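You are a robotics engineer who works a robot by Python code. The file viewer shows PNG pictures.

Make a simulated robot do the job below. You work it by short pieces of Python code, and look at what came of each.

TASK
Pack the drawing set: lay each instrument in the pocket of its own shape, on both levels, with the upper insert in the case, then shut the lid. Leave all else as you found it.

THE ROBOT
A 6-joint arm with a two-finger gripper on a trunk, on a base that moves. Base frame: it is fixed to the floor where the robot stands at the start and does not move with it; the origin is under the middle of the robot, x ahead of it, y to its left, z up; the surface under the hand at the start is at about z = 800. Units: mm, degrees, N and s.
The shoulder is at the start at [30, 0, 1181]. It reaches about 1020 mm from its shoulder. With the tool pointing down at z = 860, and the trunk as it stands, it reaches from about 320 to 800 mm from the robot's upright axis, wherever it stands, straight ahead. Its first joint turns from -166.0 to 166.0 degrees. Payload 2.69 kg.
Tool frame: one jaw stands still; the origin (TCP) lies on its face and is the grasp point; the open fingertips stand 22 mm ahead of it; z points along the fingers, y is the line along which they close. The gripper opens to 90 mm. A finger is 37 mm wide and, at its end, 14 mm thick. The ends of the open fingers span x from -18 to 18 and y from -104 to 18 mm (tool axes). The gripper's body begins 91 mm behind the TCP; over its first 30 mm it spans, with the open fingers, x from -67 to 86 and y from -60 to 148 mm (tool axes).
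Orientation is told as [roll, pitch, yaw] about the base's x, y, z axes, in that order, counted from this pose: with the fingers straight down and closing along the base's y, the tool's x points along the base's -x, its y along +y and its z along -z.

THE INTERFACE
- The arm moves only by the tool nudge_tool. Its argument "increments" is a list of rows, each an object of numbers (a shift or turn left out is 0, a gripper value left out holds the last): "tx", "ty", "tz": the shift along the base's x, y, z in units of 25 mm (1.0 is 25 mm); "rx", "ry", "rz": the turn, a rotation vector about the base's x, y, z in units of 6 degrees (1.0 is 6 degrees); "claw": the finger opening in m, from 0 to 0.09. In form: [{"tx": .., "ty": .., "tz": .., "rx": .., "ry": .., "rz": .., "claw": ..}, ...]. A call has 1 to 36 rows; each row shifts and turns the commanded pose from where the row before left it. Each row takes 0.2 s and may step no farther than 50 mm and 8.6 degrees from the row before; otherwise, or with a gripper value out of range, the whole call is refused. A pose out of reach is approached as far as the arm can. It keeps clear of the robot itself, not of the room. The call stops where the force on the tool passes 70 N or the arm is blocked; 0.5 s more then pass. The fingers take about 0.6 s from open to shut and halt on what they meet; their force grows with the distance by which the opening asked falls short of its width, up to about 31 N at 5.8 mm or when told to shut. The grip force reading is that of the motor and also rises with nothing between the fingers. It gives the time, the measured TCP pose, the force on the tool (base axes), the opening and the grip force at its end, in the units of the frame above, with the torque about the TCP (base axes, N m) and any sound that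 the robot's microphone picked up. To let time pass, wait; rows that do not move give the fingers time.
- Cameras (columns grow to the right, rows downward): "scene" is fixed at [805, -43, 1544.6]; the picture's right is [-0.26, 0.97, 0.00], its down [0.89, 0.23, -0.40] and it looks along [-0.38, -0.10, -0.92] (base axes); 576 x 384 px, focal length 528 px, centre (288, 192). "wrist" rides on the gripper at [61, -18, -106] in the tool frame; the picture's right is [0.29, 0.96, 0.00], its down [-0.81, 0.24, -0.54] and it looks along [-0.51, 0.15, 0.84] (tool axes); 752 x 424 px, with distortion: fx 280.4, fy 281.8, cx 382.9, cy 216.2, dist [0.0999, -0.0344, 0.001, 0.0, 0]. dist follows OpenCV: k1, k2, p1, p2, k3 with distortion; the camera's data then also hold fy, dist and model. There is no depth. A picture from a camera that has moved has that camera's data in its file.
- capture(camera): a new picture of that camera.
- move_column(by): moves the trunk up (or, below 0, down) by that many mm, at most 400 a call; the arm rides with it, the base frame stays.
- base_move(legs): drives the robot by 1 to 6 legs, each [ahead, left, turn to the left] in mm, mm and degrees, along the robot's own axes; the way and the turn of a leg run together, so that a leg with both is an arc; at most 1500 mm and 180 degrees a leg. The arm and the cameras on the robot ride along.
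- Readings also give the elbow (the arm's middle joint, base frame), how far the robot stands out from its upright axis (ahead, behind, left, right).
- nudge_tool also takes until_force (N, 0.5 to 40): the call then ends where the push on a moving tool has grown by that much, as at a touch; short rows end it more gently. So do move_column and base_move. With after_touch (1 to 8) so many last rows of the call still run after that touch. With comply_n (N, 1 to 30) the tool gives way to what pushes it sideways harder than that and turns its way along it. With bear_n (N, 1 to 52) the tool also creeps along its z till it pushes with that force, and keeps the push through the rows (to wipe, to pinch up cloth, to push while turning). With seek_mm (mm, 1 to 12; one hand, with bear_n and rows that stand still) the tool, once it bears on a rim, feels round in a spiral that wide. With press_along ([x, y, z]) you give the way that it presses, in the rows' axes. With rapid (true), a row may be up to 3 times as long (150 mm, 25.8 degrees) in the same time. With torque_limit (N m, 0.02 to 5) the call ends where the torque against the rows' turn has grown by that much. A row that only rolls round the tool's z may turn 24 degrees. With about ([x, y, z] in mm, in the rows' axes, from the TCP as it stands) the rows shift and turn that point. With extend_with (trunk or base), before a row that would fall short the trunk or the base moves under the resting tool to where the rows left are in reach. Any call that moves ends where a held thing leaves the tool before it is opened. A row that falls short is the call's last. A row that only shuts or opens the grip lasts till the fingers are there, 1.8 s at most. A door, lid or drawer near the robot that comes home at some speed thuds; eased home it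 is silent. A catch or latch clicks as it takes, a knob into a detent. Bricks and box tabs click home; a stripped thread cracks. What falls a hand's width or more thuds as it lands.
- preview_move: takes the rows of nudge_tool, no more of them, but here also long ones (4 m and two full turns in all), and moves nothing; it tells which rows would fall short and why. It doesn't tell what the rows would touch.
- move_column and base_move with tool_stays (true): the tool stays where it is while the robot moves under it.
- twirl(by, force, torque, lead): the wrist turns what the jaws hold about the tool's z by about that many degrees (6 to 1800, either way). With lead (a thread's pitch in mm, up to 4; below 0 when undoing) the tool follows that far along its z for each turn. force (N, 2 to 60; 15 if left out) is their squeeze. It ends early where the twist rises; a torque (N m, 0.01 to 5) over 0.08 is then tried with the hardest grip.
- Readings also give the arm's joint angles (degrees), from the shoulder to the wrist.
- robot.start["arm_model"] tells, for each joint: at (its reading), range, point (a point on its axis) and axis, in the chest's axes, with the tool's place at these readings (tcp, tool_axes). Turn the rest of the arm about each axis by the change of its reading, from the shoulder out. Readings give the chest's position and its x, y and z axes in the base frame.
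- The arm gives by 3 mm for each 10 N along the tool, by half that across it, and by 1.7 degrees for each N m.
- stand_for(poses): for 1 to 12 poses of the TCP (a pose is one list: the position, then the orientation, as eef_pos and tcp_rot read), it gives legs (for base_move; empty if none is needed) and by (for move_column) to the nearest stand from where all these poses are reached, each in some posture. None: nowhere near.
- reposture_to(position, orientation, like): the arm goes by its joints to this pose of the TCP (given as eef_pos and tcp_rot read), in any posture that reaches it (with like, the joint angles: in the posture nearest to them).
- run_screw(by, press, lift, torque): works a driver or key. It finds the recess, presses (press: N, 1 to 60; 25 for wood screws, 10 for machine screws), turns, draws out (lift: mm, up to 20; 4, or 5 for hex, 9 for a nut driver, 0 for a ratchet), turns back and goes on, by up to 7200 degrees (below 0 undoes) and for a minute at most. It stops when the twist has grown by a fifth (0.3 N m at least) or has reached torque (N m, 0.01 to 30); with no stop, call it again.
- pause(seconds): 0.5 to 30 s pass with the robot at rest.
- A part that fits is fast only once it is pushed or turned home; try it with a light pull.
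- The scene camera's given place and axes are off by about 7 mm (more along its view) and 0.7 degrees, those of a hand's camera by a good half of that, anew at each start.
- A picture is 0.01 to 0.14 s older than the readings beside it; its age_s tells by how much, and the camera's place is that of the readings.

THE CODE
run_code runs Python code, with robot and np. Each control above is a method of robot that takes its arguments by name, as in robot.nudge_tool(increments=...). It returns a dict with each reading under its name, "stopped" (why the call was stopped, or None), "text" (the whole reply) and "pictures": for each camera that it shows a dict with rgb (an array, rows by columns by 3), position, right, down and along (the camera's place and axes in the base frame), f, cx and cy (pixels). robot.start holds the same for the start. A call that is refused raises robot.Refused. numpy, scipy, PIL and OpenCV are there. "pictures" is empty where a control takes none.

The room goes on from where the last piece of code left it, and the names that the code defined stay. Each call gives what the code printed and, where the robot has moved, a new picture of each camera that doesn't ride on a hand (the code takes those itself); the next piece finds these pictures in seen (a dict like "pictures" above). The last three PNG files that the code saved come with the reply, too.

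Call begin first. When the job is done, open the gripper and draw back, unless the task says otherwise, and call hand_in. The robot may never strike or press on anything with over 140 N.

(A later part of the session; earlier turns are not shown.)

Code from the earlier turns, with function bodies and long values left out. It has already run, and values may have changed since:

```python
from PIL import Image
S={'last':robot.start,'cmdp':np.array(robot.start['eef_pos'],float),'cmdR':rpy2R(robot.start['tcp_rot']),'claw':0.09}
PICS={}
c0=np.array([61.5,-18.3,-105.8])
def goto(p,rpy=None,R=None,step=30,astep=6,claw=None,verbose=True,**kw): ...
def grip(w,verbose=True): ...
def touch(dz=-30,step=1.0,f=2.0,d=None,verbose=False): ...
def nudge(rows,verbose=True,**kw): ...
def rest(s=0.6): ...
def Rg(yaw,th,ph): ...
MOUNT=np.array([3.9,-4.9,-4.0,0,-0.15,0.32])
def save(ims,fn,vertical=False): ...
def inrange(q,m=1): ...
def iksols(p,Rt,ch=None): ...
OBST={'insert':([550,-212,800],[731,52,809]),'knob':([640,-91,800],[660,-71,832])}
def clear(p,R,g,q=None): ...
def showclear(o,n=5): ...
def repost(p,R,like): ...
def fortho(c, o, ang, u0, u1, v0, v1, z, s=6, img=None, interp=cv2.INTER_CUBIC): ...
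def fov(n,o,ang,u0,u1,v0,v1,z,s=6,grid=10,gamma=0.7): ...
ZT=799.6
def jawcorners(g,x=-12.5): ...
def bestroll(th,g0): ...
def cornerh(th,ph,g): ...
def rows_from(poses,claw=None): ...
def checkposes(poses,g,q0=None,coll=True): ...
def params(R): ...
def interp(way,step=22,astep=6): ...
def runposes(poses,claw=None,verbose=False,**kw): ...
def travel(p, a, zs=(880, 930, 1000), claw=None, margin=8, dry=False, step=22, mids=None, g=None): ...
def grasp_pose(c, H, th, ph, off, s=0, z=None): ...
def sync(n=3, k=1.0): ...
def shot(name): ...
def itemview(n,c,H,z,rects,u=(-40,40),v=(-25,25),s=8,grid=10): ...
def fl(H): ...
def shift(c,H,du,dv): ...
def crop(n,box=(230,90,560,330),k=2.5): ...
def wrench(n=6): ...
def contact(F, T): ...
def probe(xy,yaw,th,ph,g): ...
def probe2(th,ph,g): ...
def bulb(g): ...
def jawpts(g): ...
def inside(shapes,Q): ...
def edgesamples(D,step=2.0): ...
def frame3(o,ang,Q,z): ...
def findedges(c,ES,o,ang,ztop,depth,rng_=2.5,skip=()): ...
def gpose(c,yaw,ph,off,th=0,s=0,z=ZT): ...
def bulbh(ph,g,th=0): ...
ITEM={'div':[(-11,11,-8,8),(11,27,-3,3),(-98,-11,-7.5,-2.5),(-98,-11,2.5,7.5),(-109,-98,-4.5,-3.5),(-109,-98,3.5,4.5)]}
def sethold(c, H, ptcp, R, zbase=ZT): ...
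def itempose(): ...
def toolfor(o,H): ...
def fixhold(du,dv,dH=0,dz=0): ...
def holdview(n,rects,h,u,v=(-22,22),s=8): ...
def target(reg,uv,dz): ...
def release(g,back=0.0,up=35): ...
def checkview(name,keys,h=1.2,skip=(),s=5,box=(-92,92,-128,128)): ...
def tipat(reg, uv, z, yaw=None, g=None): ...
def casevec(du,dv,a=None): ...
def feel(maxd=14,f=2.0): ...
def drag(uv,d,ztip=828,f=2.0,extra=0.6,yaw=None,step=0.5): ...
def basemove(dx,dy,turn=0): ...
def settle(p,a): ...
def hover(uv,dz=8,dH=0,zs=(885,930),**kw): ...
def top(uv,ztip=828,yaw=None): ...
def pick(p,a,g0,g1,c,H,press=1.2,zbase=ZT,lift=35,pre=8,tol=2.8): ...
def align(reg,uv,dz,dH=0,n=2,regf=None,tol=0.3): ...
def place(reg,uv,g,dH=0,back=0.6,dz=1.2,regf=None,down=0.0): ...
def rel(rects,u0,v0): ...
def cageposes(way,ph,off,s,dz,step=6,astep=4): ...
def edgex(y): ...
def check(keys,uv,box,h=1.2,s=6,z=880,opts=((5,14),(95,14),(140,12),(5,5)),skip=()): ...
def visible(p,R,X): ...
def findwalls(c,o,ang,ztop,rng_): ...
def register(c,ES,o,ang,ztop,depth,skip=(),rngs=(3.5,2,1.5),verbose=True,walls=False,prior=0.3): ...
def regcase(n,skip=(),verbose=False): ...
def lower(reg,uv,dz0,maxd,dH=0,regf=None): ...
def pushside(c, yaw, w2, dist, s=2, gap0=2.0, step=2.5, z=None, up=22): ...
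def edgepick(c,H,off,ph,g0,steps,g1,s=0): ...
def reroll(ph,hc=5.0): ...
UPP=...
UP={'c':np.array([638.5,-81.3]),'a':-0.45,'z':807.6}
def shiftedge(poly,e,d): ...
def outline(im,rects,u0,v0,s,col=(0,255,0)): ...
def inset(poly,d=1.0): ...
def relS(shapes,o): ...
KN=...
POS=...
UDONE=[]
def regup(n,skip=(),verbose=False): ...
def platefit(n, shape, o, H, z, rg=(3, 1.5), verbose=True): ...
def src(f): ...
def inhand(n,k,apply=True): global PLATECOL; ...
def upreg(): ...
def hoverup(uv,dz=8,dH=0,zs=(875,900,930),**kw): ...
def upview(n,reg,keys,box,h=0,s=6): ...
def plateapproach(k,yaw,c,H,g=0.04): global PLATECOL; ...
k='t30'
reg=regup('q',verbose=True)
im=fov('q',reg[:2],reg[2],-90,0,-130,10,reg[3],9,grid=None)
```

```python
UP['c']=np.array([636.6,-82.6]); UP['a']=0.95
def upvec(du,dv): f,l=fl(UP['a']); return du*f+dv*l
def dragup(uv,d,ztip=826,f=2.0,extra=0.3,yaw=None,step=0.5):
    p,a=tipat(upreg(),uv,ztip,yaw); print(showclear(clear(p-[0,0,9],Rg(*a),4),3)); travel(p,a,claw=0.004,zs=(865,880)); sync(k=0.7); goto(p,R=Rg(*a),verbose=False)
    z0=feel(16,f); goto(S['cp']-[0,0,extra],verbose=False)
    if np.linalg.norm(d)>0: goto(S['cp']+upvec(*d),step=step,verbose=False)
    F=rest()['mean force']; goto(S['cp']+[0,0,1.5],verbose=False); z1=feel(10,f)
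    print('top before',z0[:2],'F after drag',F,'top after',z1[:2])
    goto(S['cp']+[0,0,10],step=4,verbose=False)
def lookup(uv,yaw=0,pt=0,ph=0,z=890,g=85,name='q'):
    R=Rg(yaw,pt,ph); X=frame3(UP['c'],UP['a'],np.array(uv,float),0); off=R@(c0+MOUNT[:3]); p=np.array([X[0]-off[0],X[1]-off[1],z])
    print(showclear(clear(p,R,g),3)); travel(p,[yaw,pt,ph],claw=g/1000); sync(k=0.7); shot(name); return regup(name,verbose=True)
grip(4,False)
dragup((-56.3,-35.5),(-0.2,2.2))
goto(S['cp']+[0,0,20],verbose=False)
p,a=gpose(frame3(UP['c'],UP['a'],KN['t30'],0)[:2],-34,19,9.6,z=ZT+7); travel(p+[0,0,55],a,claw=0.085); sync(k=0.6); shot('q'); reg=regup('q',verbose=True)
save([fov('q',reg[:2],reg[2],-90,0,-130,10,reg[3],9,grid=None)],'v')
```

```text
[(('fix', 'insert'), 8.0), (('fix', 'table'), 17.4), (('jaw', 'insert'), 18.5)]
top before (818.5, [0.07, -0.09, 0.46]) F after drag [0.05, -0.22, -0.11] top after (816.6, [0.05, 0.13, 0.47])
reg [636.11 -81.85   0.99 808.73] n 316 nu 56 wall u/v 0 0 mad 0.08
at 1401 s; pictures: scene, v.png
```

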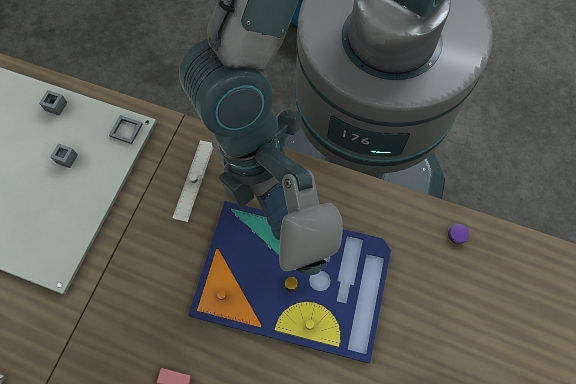

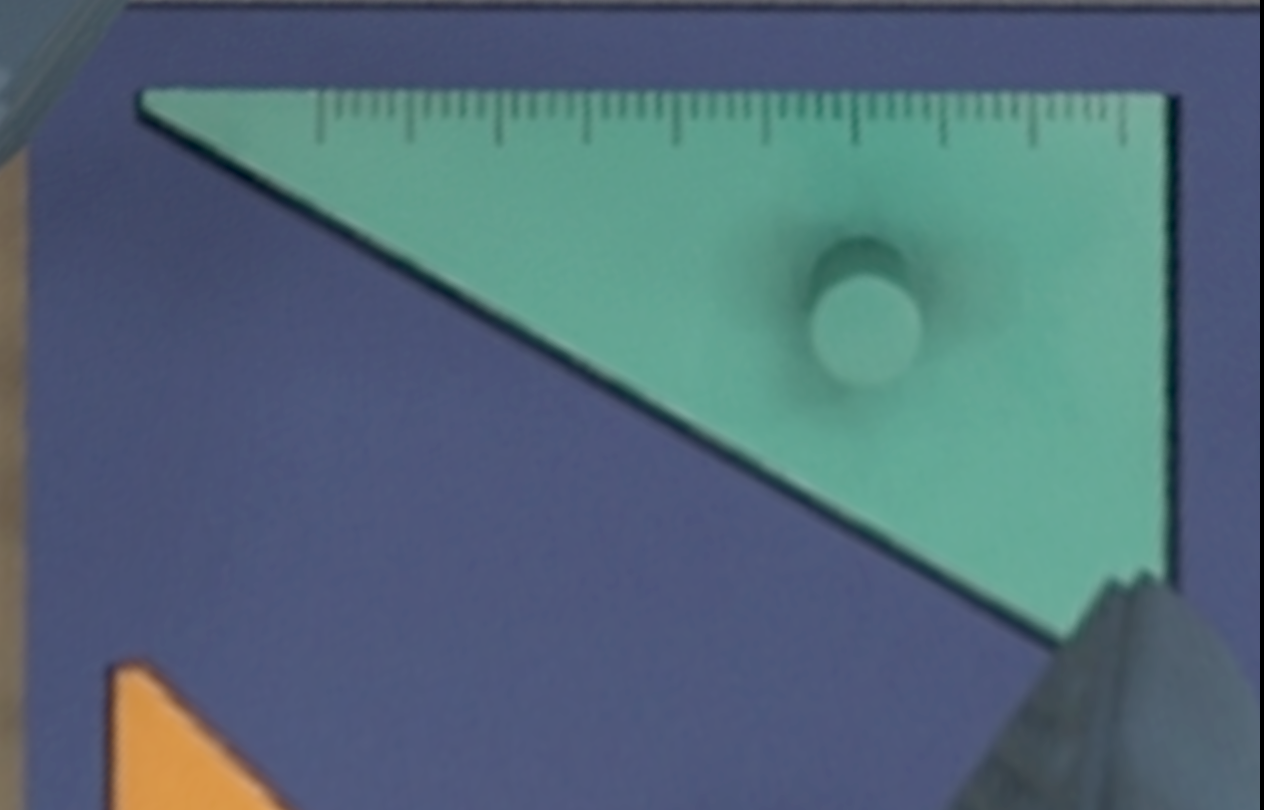

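```python
k='ruler'; print(ITEM[k])
for yaw in (91,-89):
    p,a=gpose(POS[k][0],yaw,19,9.6,z=ZT+3); print(yaw,showclear(clear(p+[0,0,25],Rg(*a),30),4),[q.round(0) for q in iksols(p,Rg(*a)) if inrange(q,3)][:2])
    p,a=gpose(frame3(UP['c'],UP['a'],KN[k],0)[:2],yaw,19,9.6,z=ZT+7); print(yaw,showclear(clear(p,Rg(*a),14),4),[q.round(0) for q in iksols(p,Rg(*a)) if inrange(q,3)][:2])
yaw=91
c,H=plateapproach(k,yaw,*POS[k],g=0.02)
```

```text
[(np.float64(-67.89999999999999), np.float64(68.0), np.float64(-12.0), np.float64(11.900000000000006))]
91 [(('jaw', 'table'), 18.1), (('fix', 'table'), 28.0), (('jaw', 'insert'), 42.0), (('fix', 'insert'), 56.3)] [array([  31.,   28.,    0.,  114.,  -12.,   54., -113.])]
91 [(('jaw', 'insert'), -4.2), (('fix', 'insert'), -2.4), (('jaw', 'table'), 5.2), (('fix', 'table'), 7.0)] [array([ -5.,  33.,   0., 104.,   2.,  62., -87.])]
-89 [(('jaw', 'table'), 18.1), (('fix', 'table'), 28.0), (('fix', 'insert'), 46.6), (('jaw', 'insert'), 65.3)] [array([ 43.,  17.,   0., 135.,  43.,  19.,   6.])]
-89 [(('jaw', 'insert'), -4.2), (('fix', 'insert'), -2.4), (('jaw', 'table'), 5.2), (('fix', 'table'), 7.0)] [array([ -7.,  18.,   0., 132.,  -9.,  12., 104.])]
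[(('jaw', 'table'), 1.8), (('fix', 'table'), 3.0), (('jaw', 'insert'), 39.7), (('fix', 'insert'), 49.1), (('body', 'rightstuff'), 59.4)]
plate fit [-0.87  2.5  -0.5 ] grow -0.29 n 107 sv [9.8 6.5 3.9] mad 0.09
[ 525.58 -266.72] 0.6983315811955559
at 1406 s; pictures: scene, v.png
```

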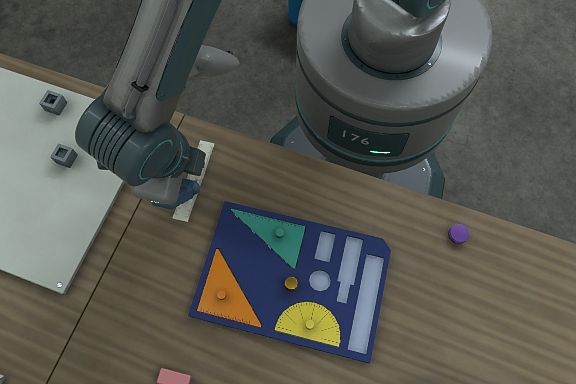

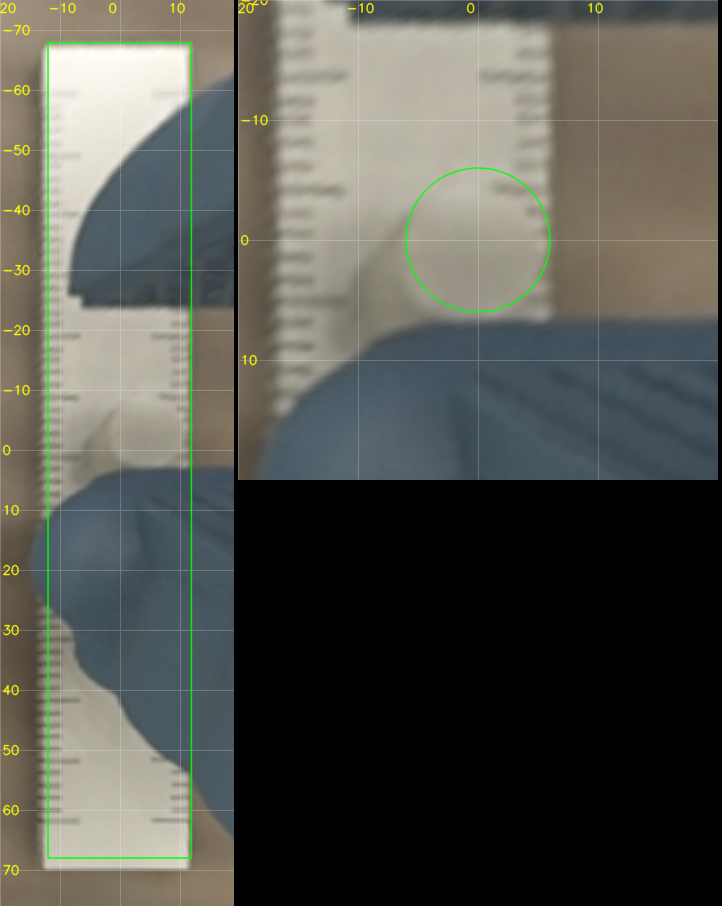

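```python
c=shift(c,H,0.9,-0.3)
p,a=gpose(c,yaw,19,9.6,z=ZT+3)
pick(p,a,13,6.5,c,H,press=2.5,lift=25)
inhand('h3',k,False); inhand('h2',k,False)
save([np.rot90(holdview(n,ITEM[k],3,(-76,76),(-22,22),9)) for n in('h2','h3')],'v',True)
```

```text
touch z 823.5 avg 823.55 planned 823.4 gap 9.4 gf 17.8 F [0.43, 0.15, 5.92]
lifted: gap 9.4 gf 16.7 None
plate fit [-0.46  0.76 -0.18] grow 0.11 n 49 sv [5.5 5.4 2.7] mad 0.11
plate fit [-1.53  0.49  0.18] grow -0.42 n 82 sv [8.2 5.5 5.5] mad 0.06
at 1417 s; pictures: scene, v.png
```

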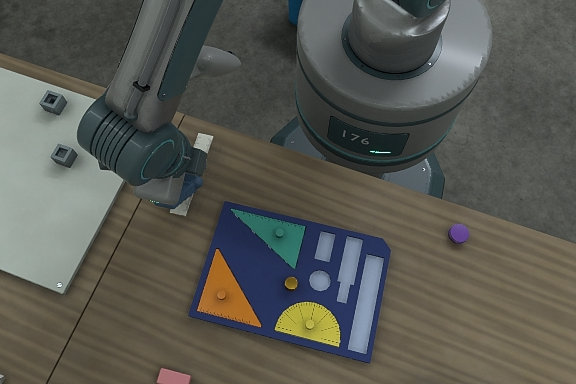

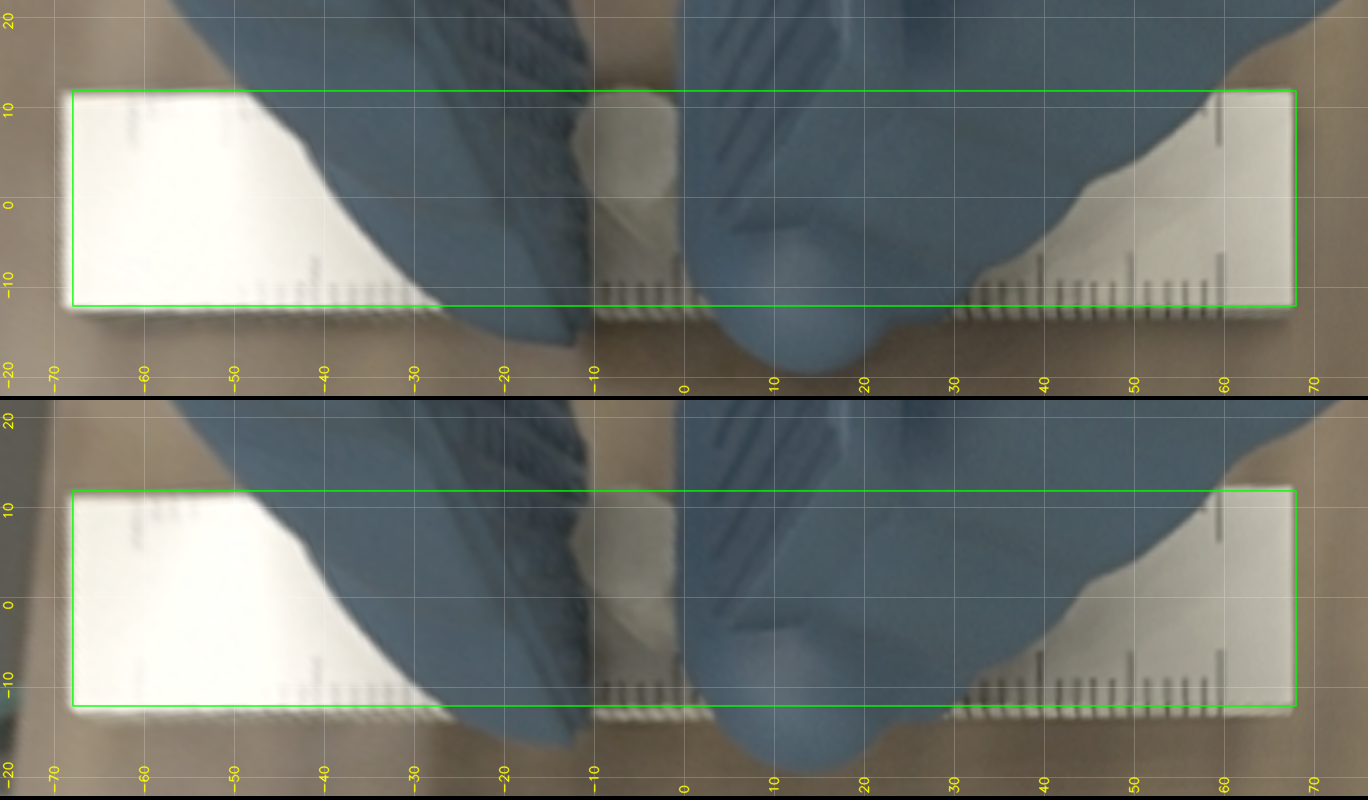

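```python
fixhold(-0.5,0,0.2)
reg=hoverup(KN[k],8)
reg=align(reg,KN[k],2.0,0,2,regup); print(reg)
im0=np.rot90(holdview('p1',ITEM[k],3,(-76,76),(-22,22),8))
reg=lower(reg,KN[k],1.0,8,0,regup)
print(S['last']['finger_gap'],S['last']['eef_pos'])
save([im0,np.rot90(upview('p1',reg,UPP.keys(),(-67,85,85,130),0,8)), np.rot90(holdview('p1',ITEM[k],3,(-76,76),(-22,22),8))],'v',True)
```

```text
[641.5  25.5 839.7] [91.1  0.  19. ] [(('jaw', 'insert'), 8.5), (('fix', 'insert'), 9.9), (('jaw', 'table'), 17.9), (('fix', 'table'), 19.3)]
gap 9.4
reg [637.9  -82.71   0.92 808.42] n 176 nu 38 wall u/v 0 0 mad 0.04
  residual [0.28 0.66 0.86] -0.03
  residual [ 0.63 -0.26 -0.34] -0.05
[638.64 -82.29   0.84 808.95  -0.06   0.  ]
  residual [-0.51  0.54 -0.1 ] -0.04
reg [638.72 -82.47   0.8  808.06] n 155 nu 37 wall u/v 0 0 mad 0.03
underside -3.5 F [0.32, 0.24, 0.6] off u,v -0.15 0.18 dH 0.04
9.4 [642.3, 25.9, 828.5]
at 1430 s; pictures: scene, v.png
```

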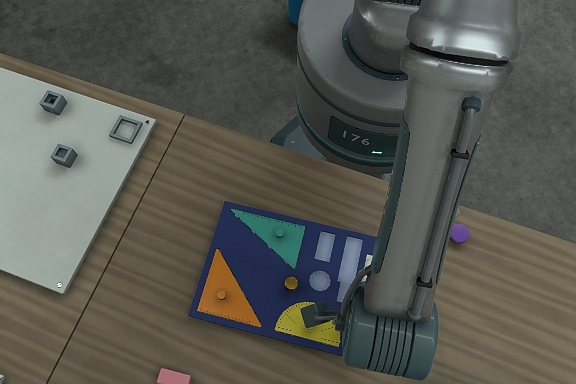

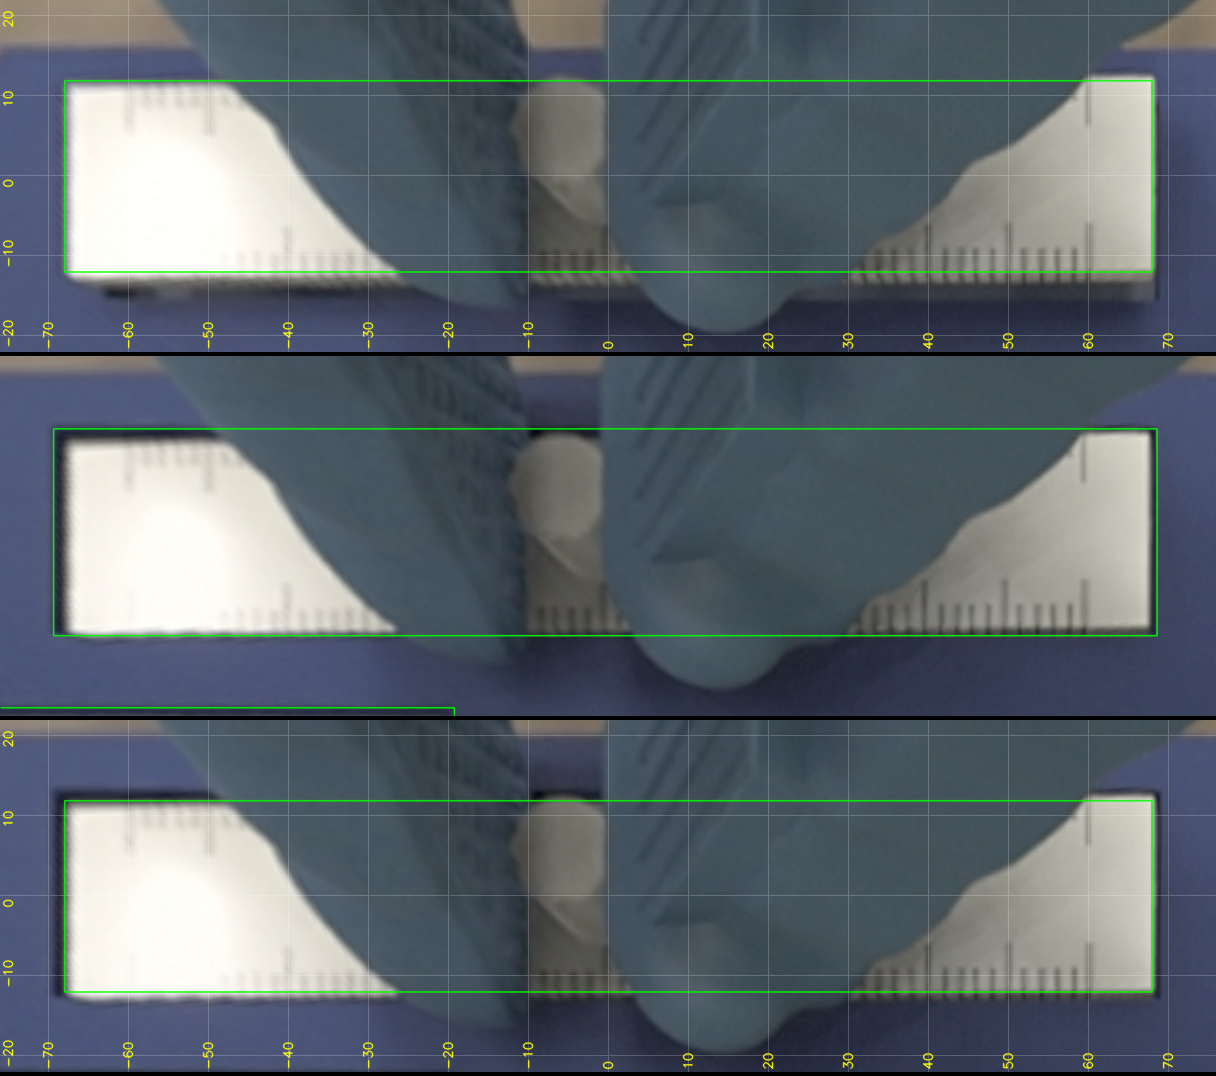

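```python
goto(S['cp']+[-0.3,0,0.8],verbose=False)
release(13,0.5,up=55); UDONE.append(k)
grip(85,False); sync(k=0.6); shot('q'); reg=regup('q',verbose=True)
save([np.rot90(fov('q',reg[:2],reg[2],-90,92,55,132,reg[3],7,grid=None))],'v')
```

```text
reg [637.56 -81.89   0.82 807.92] n 162 nu 37 wall u/v 0 0 mad 0.04
at 1436 s; pictures: scene, v.png
```

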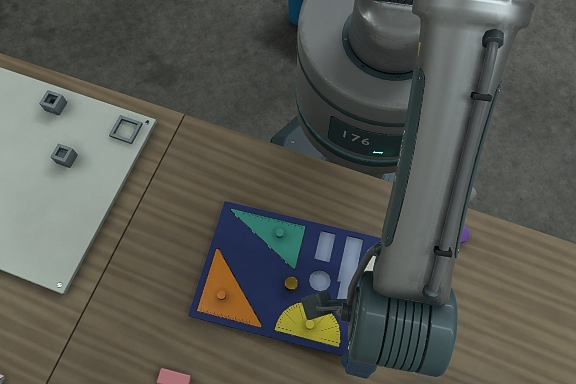

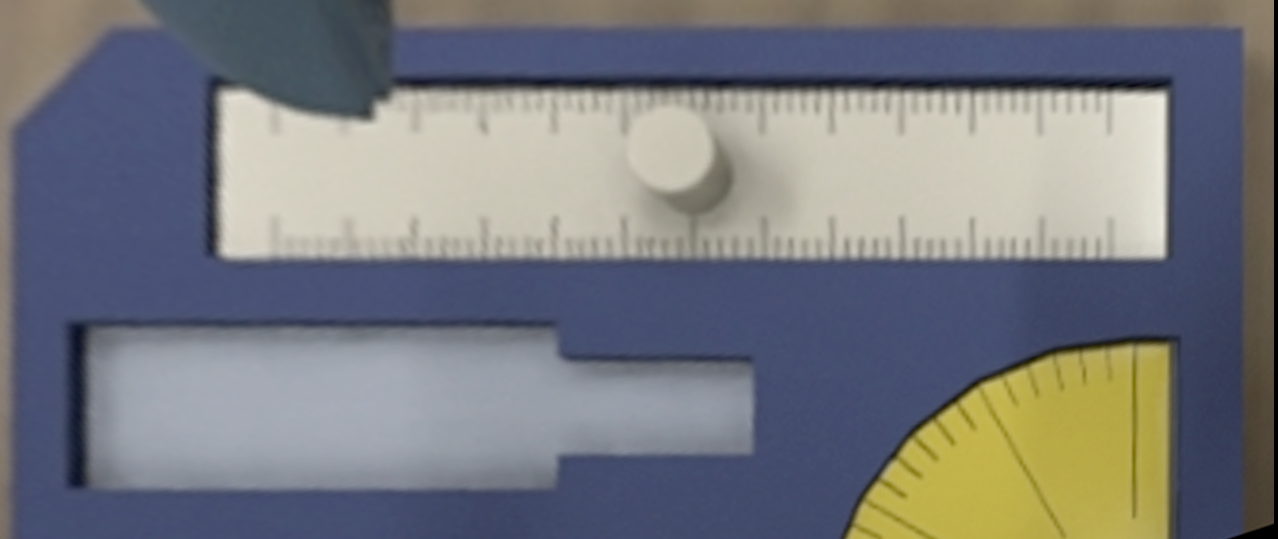

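```python
UP['c']=np.array([637.3,-82.3]); UP['a']=0.85
for g in (20,22,24,27,30,33): print(g,[ (ph,round(bulbh(ph,g),1)) for ph in (6,8,10,12,14)])
k='spool'; c=np.array([510.5,137]); yaw=70
p,a=gpose(c,yaw,8,14+1.8); print([q.round(0) for q in iksols(p,Rg(*a)) if inrange(q,3)][:2],showclear(clear(p,Rg(*a),30),4))
travel(p+[0,0,25],a,claw=0.05); settle(p+[0,0,25],a); shot('a')
save([itemview('a',c,yaw,ZT+h,[(0,0,14)],(-25,25),(-25,25),9) for h in (0,10,13)],'v')
```

```text
20 [(6, np.float64(2.4)), (8, np.float64(1.3)), (10, np.float64(0.2)), (12, np.float64(-1.0)), (14, np.float64(-2.2))]
22 [(6, np.float64(1.8)), (8, np.float64(0.7)), (10, np.float64(-0.6)), (12, np.float64(-1.8)), (14, np.float64(-3.1))]
24 [(6, np.float64(1.2)), (8, np.float64(0.0)), (10, np.float64(-1.2)), (12, np.float64(-2.6)), (14, np.float64(-3.9))]
27 [(6, np.float64(0.5)), (8, np.float64(-0.8)), (10, np.float64(-2.2)), (12, np.float64(-3.6)), (14, np.float64(-5.1))]
30 [(6, np.float64(-0.2)), (8, np.float64(-1.6)), (10, np.float64(-3.1)), (12, np.float64(-4.6)), (14, np.float64(-6.1))]
33 [(6, np.float64(-0.7)), (8, np.float64(-2.3)), (10, np.float64(-3.8)), (12, np.float64(-5.5)), (14, np.float64(-7.1))]
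[array([-24.,  16.,   0., 133.,   9.,  36., -54.])] [(('jaw', 'table'), -1.6), (('fix', 'table'), 0.0), (('jaw', 'insert'), 56.6), (('body', 'insert'), 86.5)]
at 1439 s; pictures: scene, v.png
```

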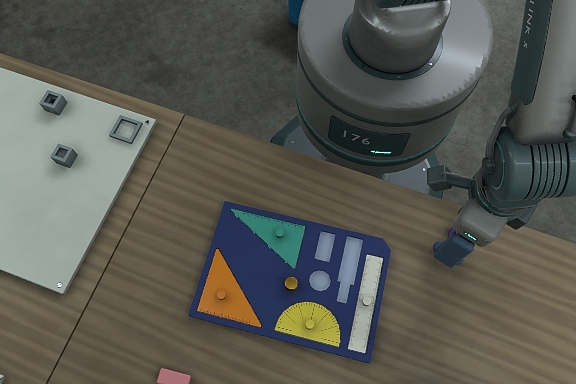

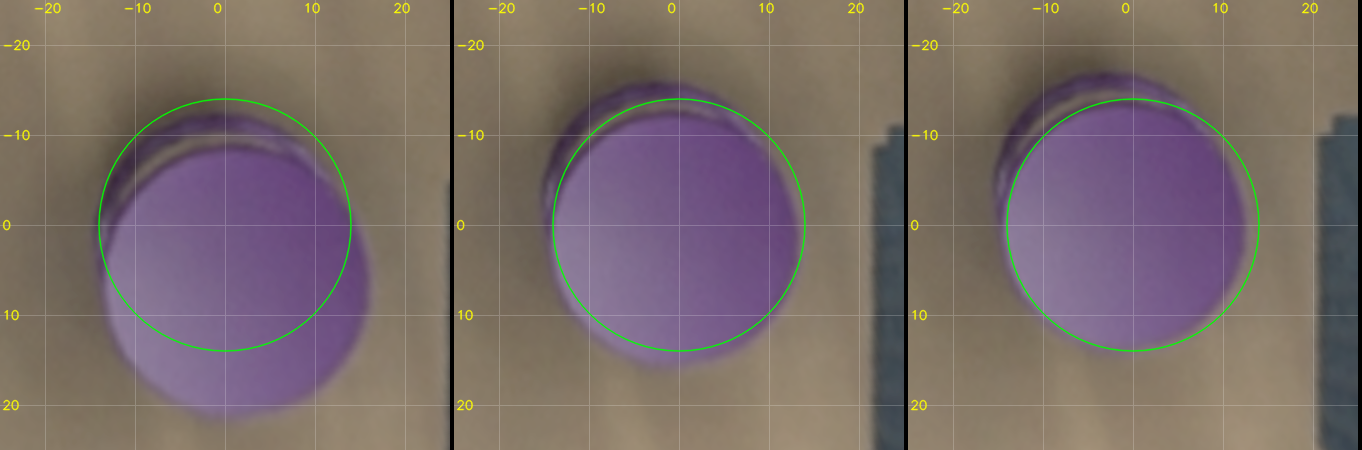

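```python
c=shift(c,yaw,1.6,-0.6); H=yaw-90
p,a=gpose(c,yaw,6,15.4)
pick(p,a,32,23,c,H,press=1.5,lift=25)
save([holdview(n,[(0,0,14)],10.7,(-25,25),(-25,25),9) for n in('h1','h2','h3')],'v')
```

```text
touch z 821.3 avg 821.82 planned 821.48 gap 24.8 gf 11.6 F [-0.27, -0.32, 6.06]
lifted: gap 25.2 gf 11.6 None
at 1450 s; pictures: scene, v.png
```

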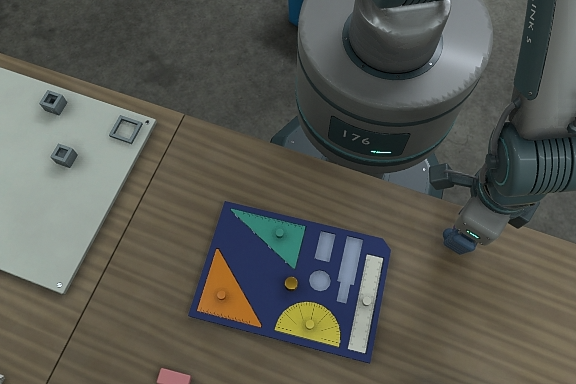

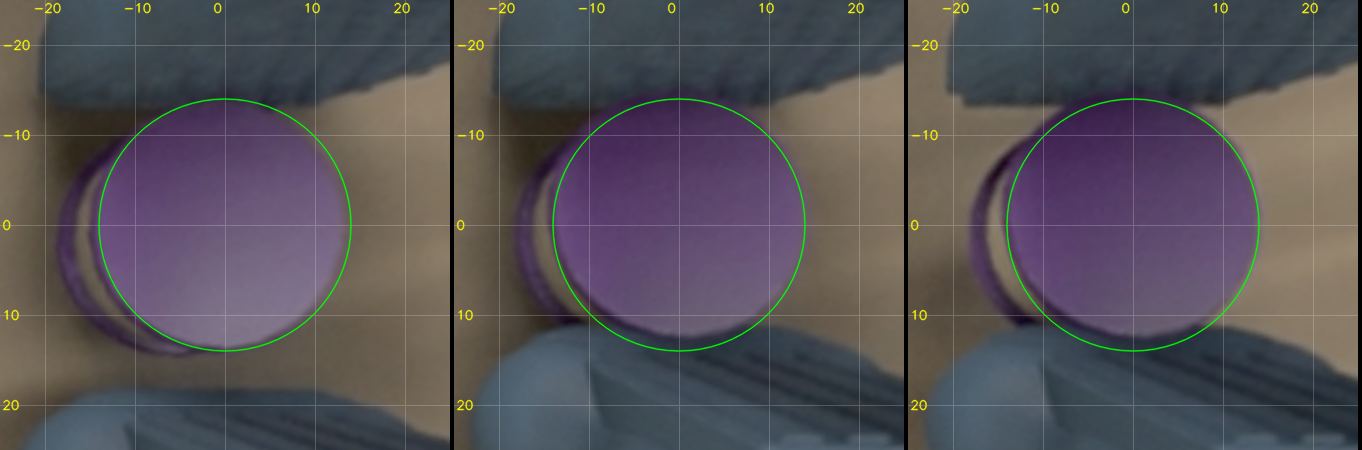

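```python
fixhold(-0.8,0.5,0)
uv=(-5.2,38.3)
reg=hoverup(uv,10)
reg=align(reg,uv,1.5,0,3,regup); print(reg)
save([upview('p1',reg,UPP.keys(),(-40,30,5,75),0,8), holdview('p1',[(0,0,14)],10.7,(-25,25),(-25,25),9), holdview('p1',[(0,0,14)],1.5,(-25,25),(-25,25),9)],'v')
```

```text
[619.2 -44.8 840. ] [90.8 -0.   6. ] [(('jaw', 'insert'), 9.1), (('fix', 'insert'), 9.1), (('jaw', 'knob'), 10.1), (('jaw', 'table'), 18.5)]
gap 24.7
reg [637.88 -81.09   1.1  808.13] n 65 nu 10 wall u/v 0 0 mad 0.05
  residual [-1.21 -0.45  0.98] -0.45
  residual [-0.12  0.21  0.06] 0.13
[636.33 -81.43   0.77 809.18  -0.08   0.  ]
at 1457 s; pictures: scene, v.png
```

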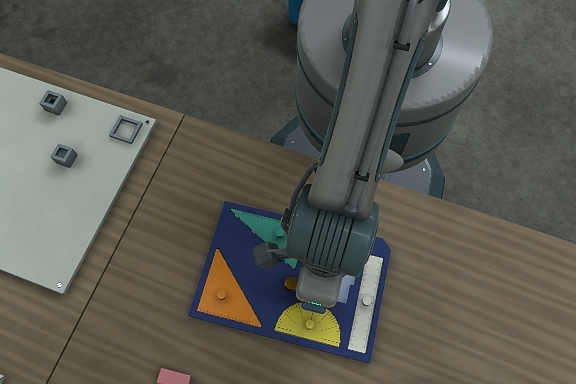

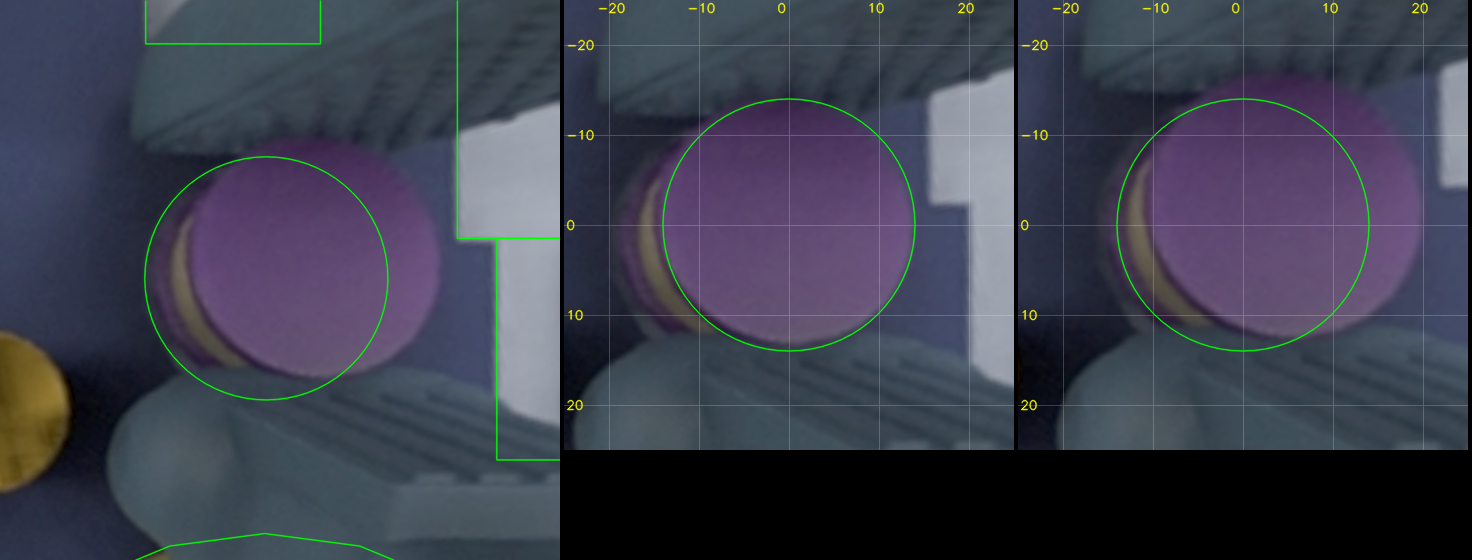

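```python
r=touch(-5,step=0.5,f=2.0); r=rest(0.5); print(r['eef_pos'],r['mean force'],itempose())
goto(S['cp']+[0,0,0.7],verbose=False); shot('p1'); reg=regup('p1',verbose=True)
e=itempose()[0]-target(reg,uv,0)[0]; print(e)
release(31,0.5,up=45)
grip(70,False); sync(k=0.6); shot('q'); reg=regup('q',skip=['spool'],verbose=True)
save([upview('q',reg,UPP.keys(),(-40,30,5,75),0,9),upview('q',reg,UPP.keys(),(-40,30,5,75),6.7,9)],'v')
```

```text
[619.0, -45.6, 829.5] [0.18, 0.29, 0.46] (array([630.73, -43.45, 807.28]), 0.6479437825928177)
reg [636.57 -81.15   0.66 808.43] n 73 nu 9 wall u/v 0 0 mad 0.05
[-0.2  -0.53 -0.46]
reg [637.3  -82.24  -0.25 808.14] n 52 nu 0 wall u/v 0 0 mad 0.05
at 1465 s; pictures: scene, v.png
```

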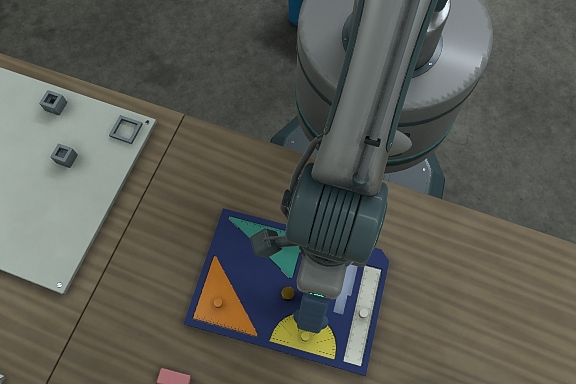

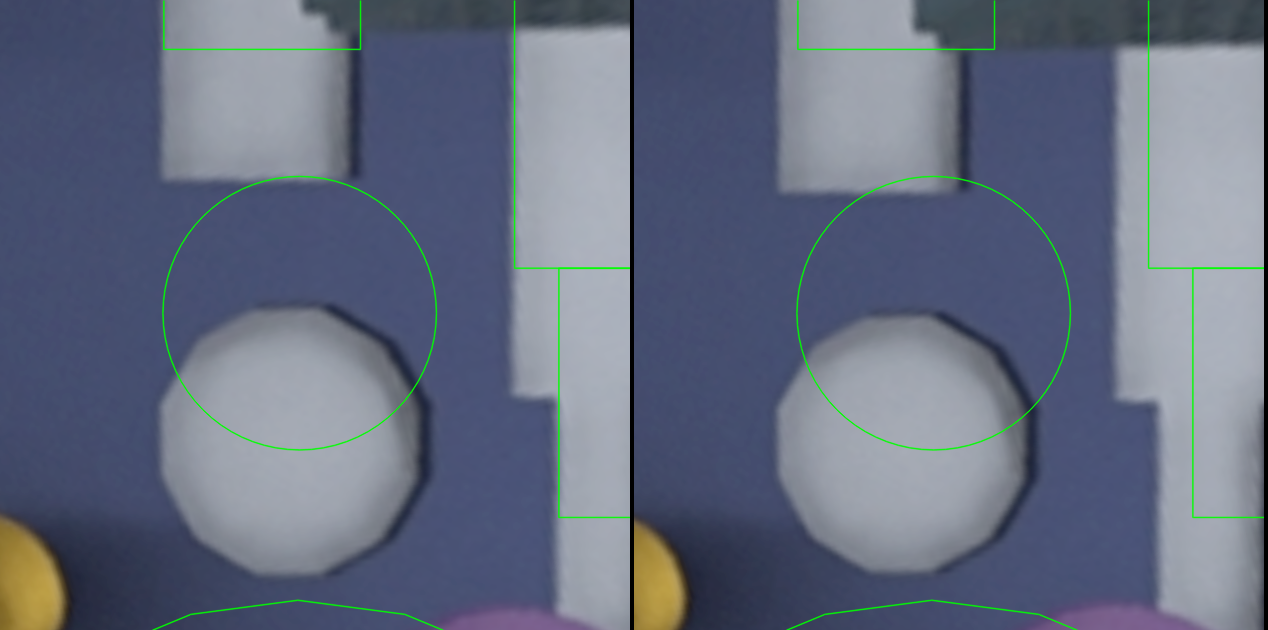

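```python
Image.fromarray(PICS['q']['rgb']).resize((1504,848),Image.LANCZOS).save('a.png')
print(S['last']['text'])
print(S['cp'],params(S['cR']))
```

```text
t: 1465.3
eef_pos: [617.8, -44.6, 877.4]
tcp_rot: [5.9, -0.1, 90.7]
ft_force: [0.8, 0.4, 0.5]
mean force: [-0.11, 0.26, 0.17]
torque: [-0.01, 0.01, 0.03]
finger_gap: 70.0
grasp_force: 0.0
joint angles: [2.8, 18.2, 0.0, 117.5, -0.4, 50.1, -93.2]
elbow: [349.6, -30.3, 1351.6]
joints allow a turn about the tool's z of: [260.0, -80.0]
trunk travel left (down, up): [-51.0, 489.0]
robot x, y, heading: [154.8, -21.3, 0.0]
stands out: [550.0, 270.0, 270.0, 270.0]
chest position: [158.9, -22.2, 981.9]
chest axes: [[1.0, 0.0003, -0.0025], [-0.0003, 1.0, 0.0001], [0.0025, -0.0001, 1.0]]
[617.92 -44.33 877.04] [90.68 -0.07  5.95]
at 1465 s; pictures: a.png
```

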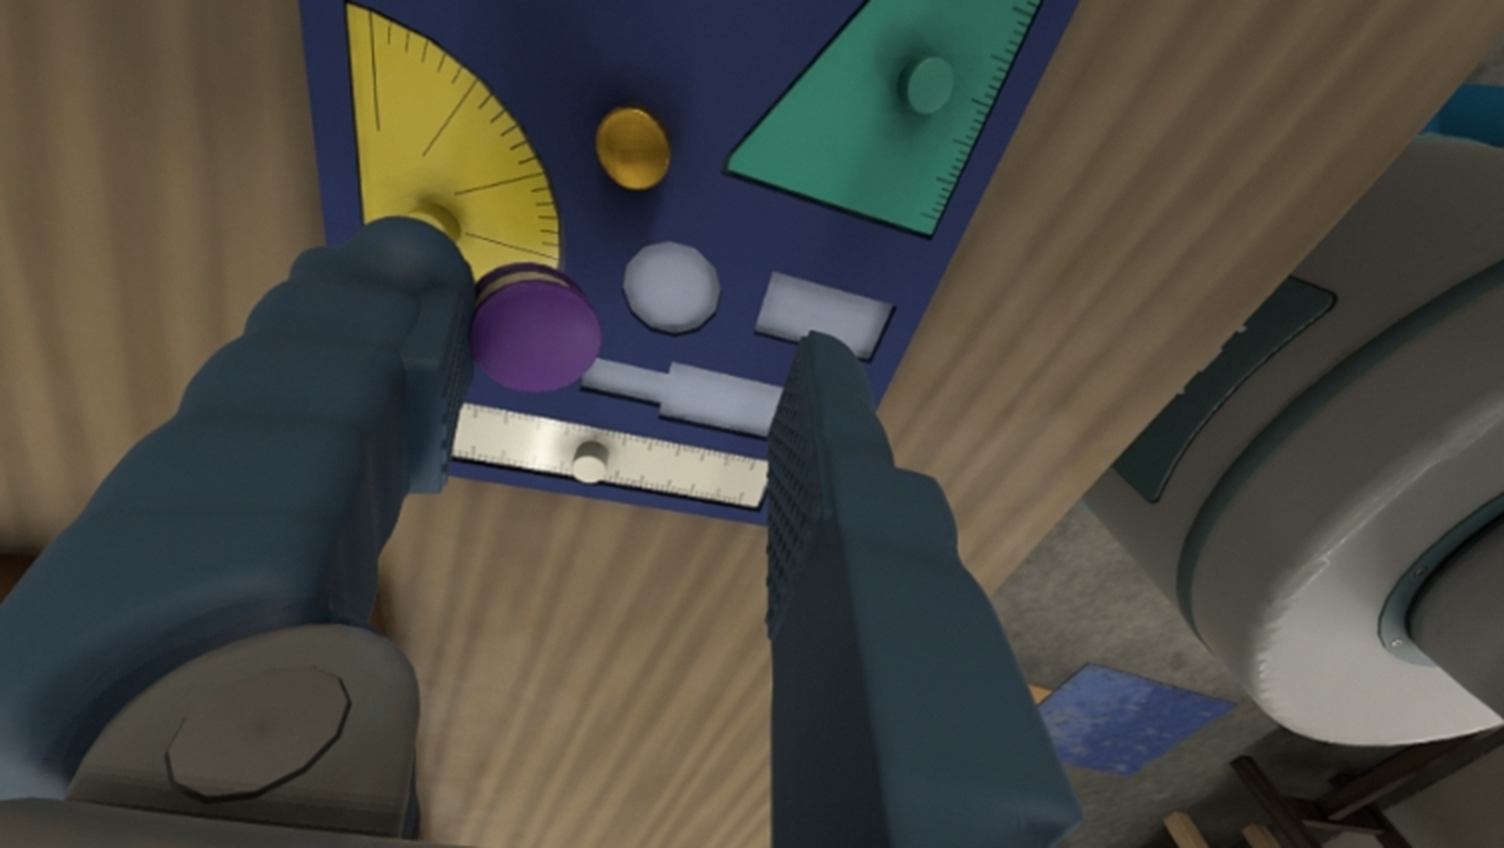

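```python
shot('a')
save([np.array(Image.fromarray((255*(PICS[n]['rgb'][80:260,150:430]/255.)**0.6).astype(np.uint8)).resize((1120,720),Image.LANCZOS)) for n in ('a',)],'v')
save([np.array(Image.fromarray((255*(PICS[n]['rgb'][80:260,230:450]/255.)**0.6).astype(np.uint8)).resize((660,540),Image.LANCZOS)) for n in ('h3','p1')],'w')
```

```text
at 1465 s; pictures: v.png, w.png
```

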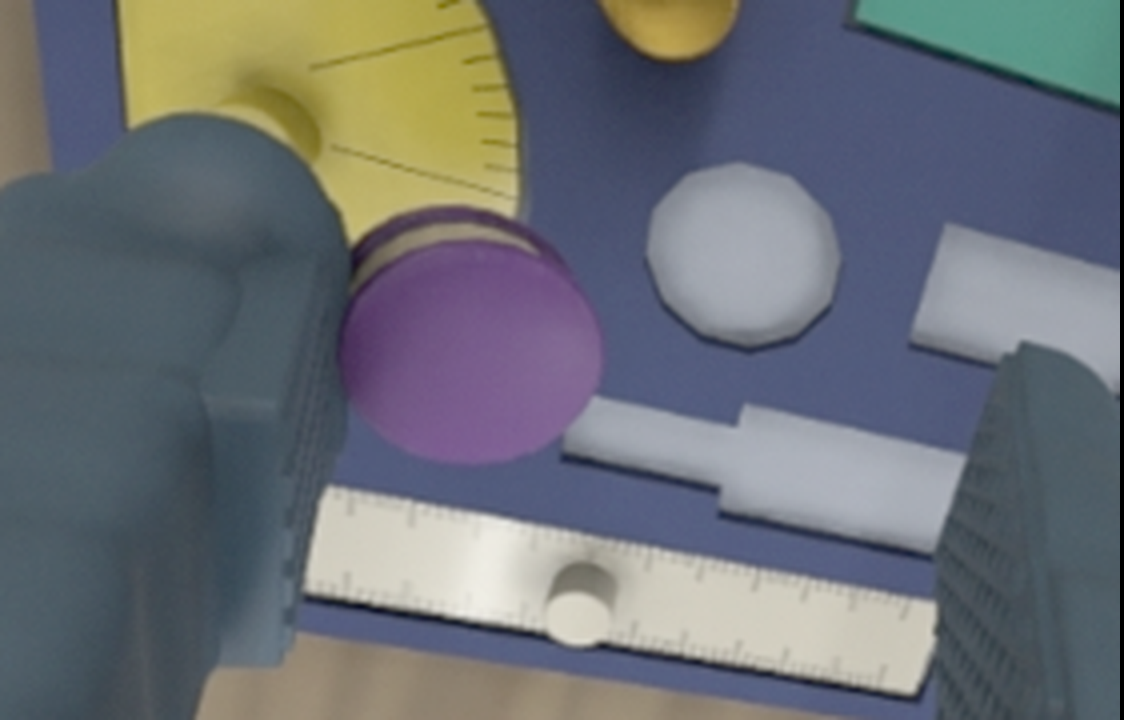

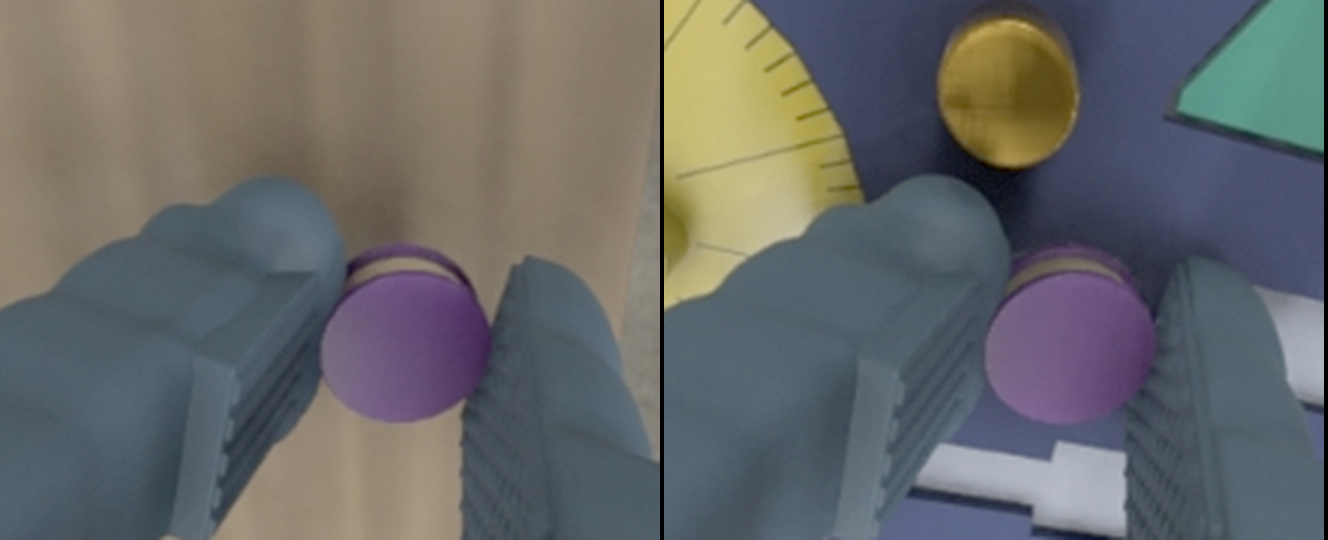

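```python
UP['c']=np.array([651.3,-82.5]); UP['a']=-0.2
reg=regup('a',verbose=True); UP['c']=np.array(reg[:2]); UP['a']=float(reg[2])
def setobst():
    f,l=fl(UP['a']); C4=np.array([UP['c']+su*89*f[:2]+sv*129*l[:2] for su in(-1,1) for sv in(-1,1)])
    OBST['insert']=([*C4.min(0),800],[*C4.max(0),809]); kb=UP['c']+11*f[:2]; OBST['knob']=([*(kb-10),800],[*(kb+10),832])
setobst()
for g in (62,54,46,38,31): nudge([{'claw':g/1000},{}],verbose=False)
rest(0.5); shot('b'); print(S['last']['finger_gap'],S['last']['grasp_force'])
travel([590,130,835],[90,0,6],zs=(877,),step=12); rest(0.5); shot('c'); print(S['last']['finger_gap'],S['last']['grasp_force'])
def zoom(n,box=(150,80,450,260),s=3): return np.array(Image.fromarray((255*(PICS[n]['rgb'][box[1]:box[3],box[0]:box[2]]/255.)**0.6).astype(np.uint8)).resize(((box[2]-box[0])*s,(box[3]-box[1])*s),Image.LANCZOS))
save([zoom(n,(230,80,450,260)) for n in 'bc'],'v')
```

```text
reg [651.66 -82.53  -0.35 808.44] n 114 nu 20 wall u/v 0 0 mad 0.06
31.2 0.0
31.2 0.0
at 1475 s; pictures: scene, v.png
```

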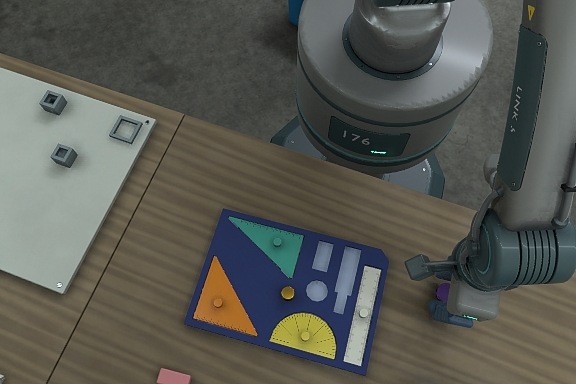

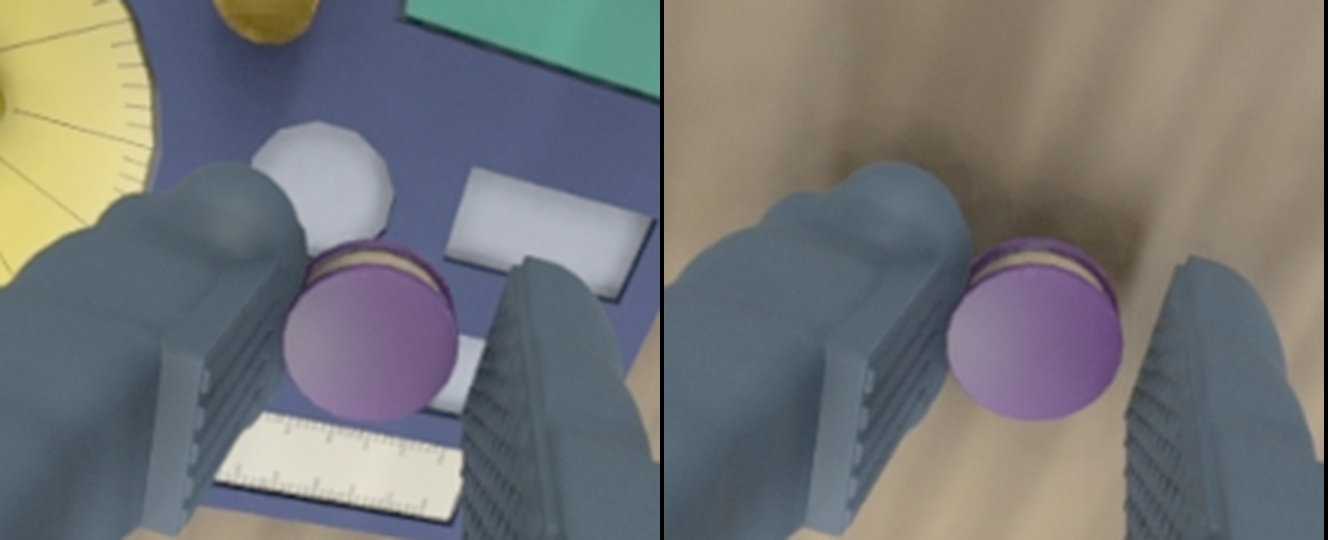

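```python
for g in (38,45): nudge([{'claw':g/1000},{}],verbose=False)
print(bulbh(6,45))
r=touch(-16,step=0.5,f=1.5); r=rest(0.5); print(r['eef_pos'],r['mean force'],r['stopped']); shot('a'); ims=[zoom('a',(200,80,420,260),2)]
for i in range(3):
    goto(S['cp']-[0,0,1.0],verbose=False); r=rest(0.5); print(r['eef_pos'],r['mean force'],r['finger_gap']); shot('a'); ims.append(zoom('a',(200,80,420,260),2))
    if r['mean force'][2]>7: break
save(ims,'v')
```

```text
-2.062412362533589
[588.6, 130.7, 822.8] [-0.09, -0.31, 0.51] None
[589.0, 130.2, 822.6] [-0.53, 0.63, 3.36] 44.7
[589.0, 130.3, 822.6] [-0.35, -0.17, 3.58] 44.7
[589.3, 129.2, 822.0] [-1.12, -1.14, 5.68] 44.5
at 1486 s; pictures: scene, v.png
```

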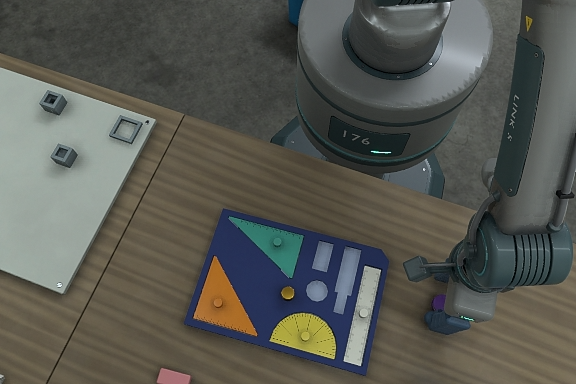

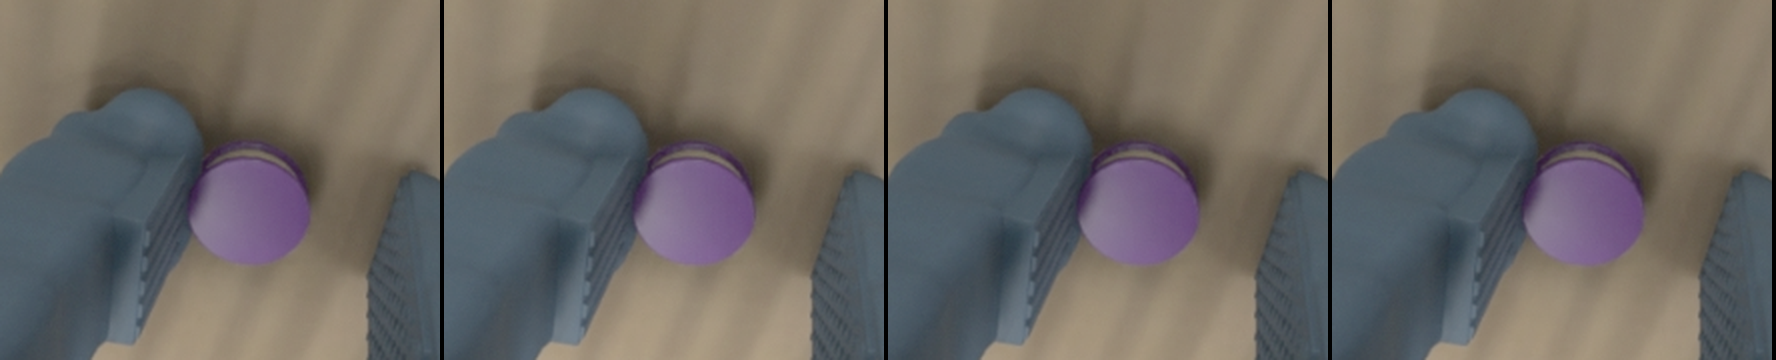

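```python
goto(S['cp']+[0,0,3.2],step=1.5,verbose=False); rest(0.5); shot('a')
goto(S['cp']+[5,0,0],step=1.5,verbose=False); rest(0.5); shot('b')
goto(S['cp']+[0,0,10],step=2.5,verbose=False); rest(0.5); shot('c')
save([zoom(n,(200,80,420,260),2) for n in 'abc'],'v')
```

```text
at 1491 s; pictures: scene, v.png
```

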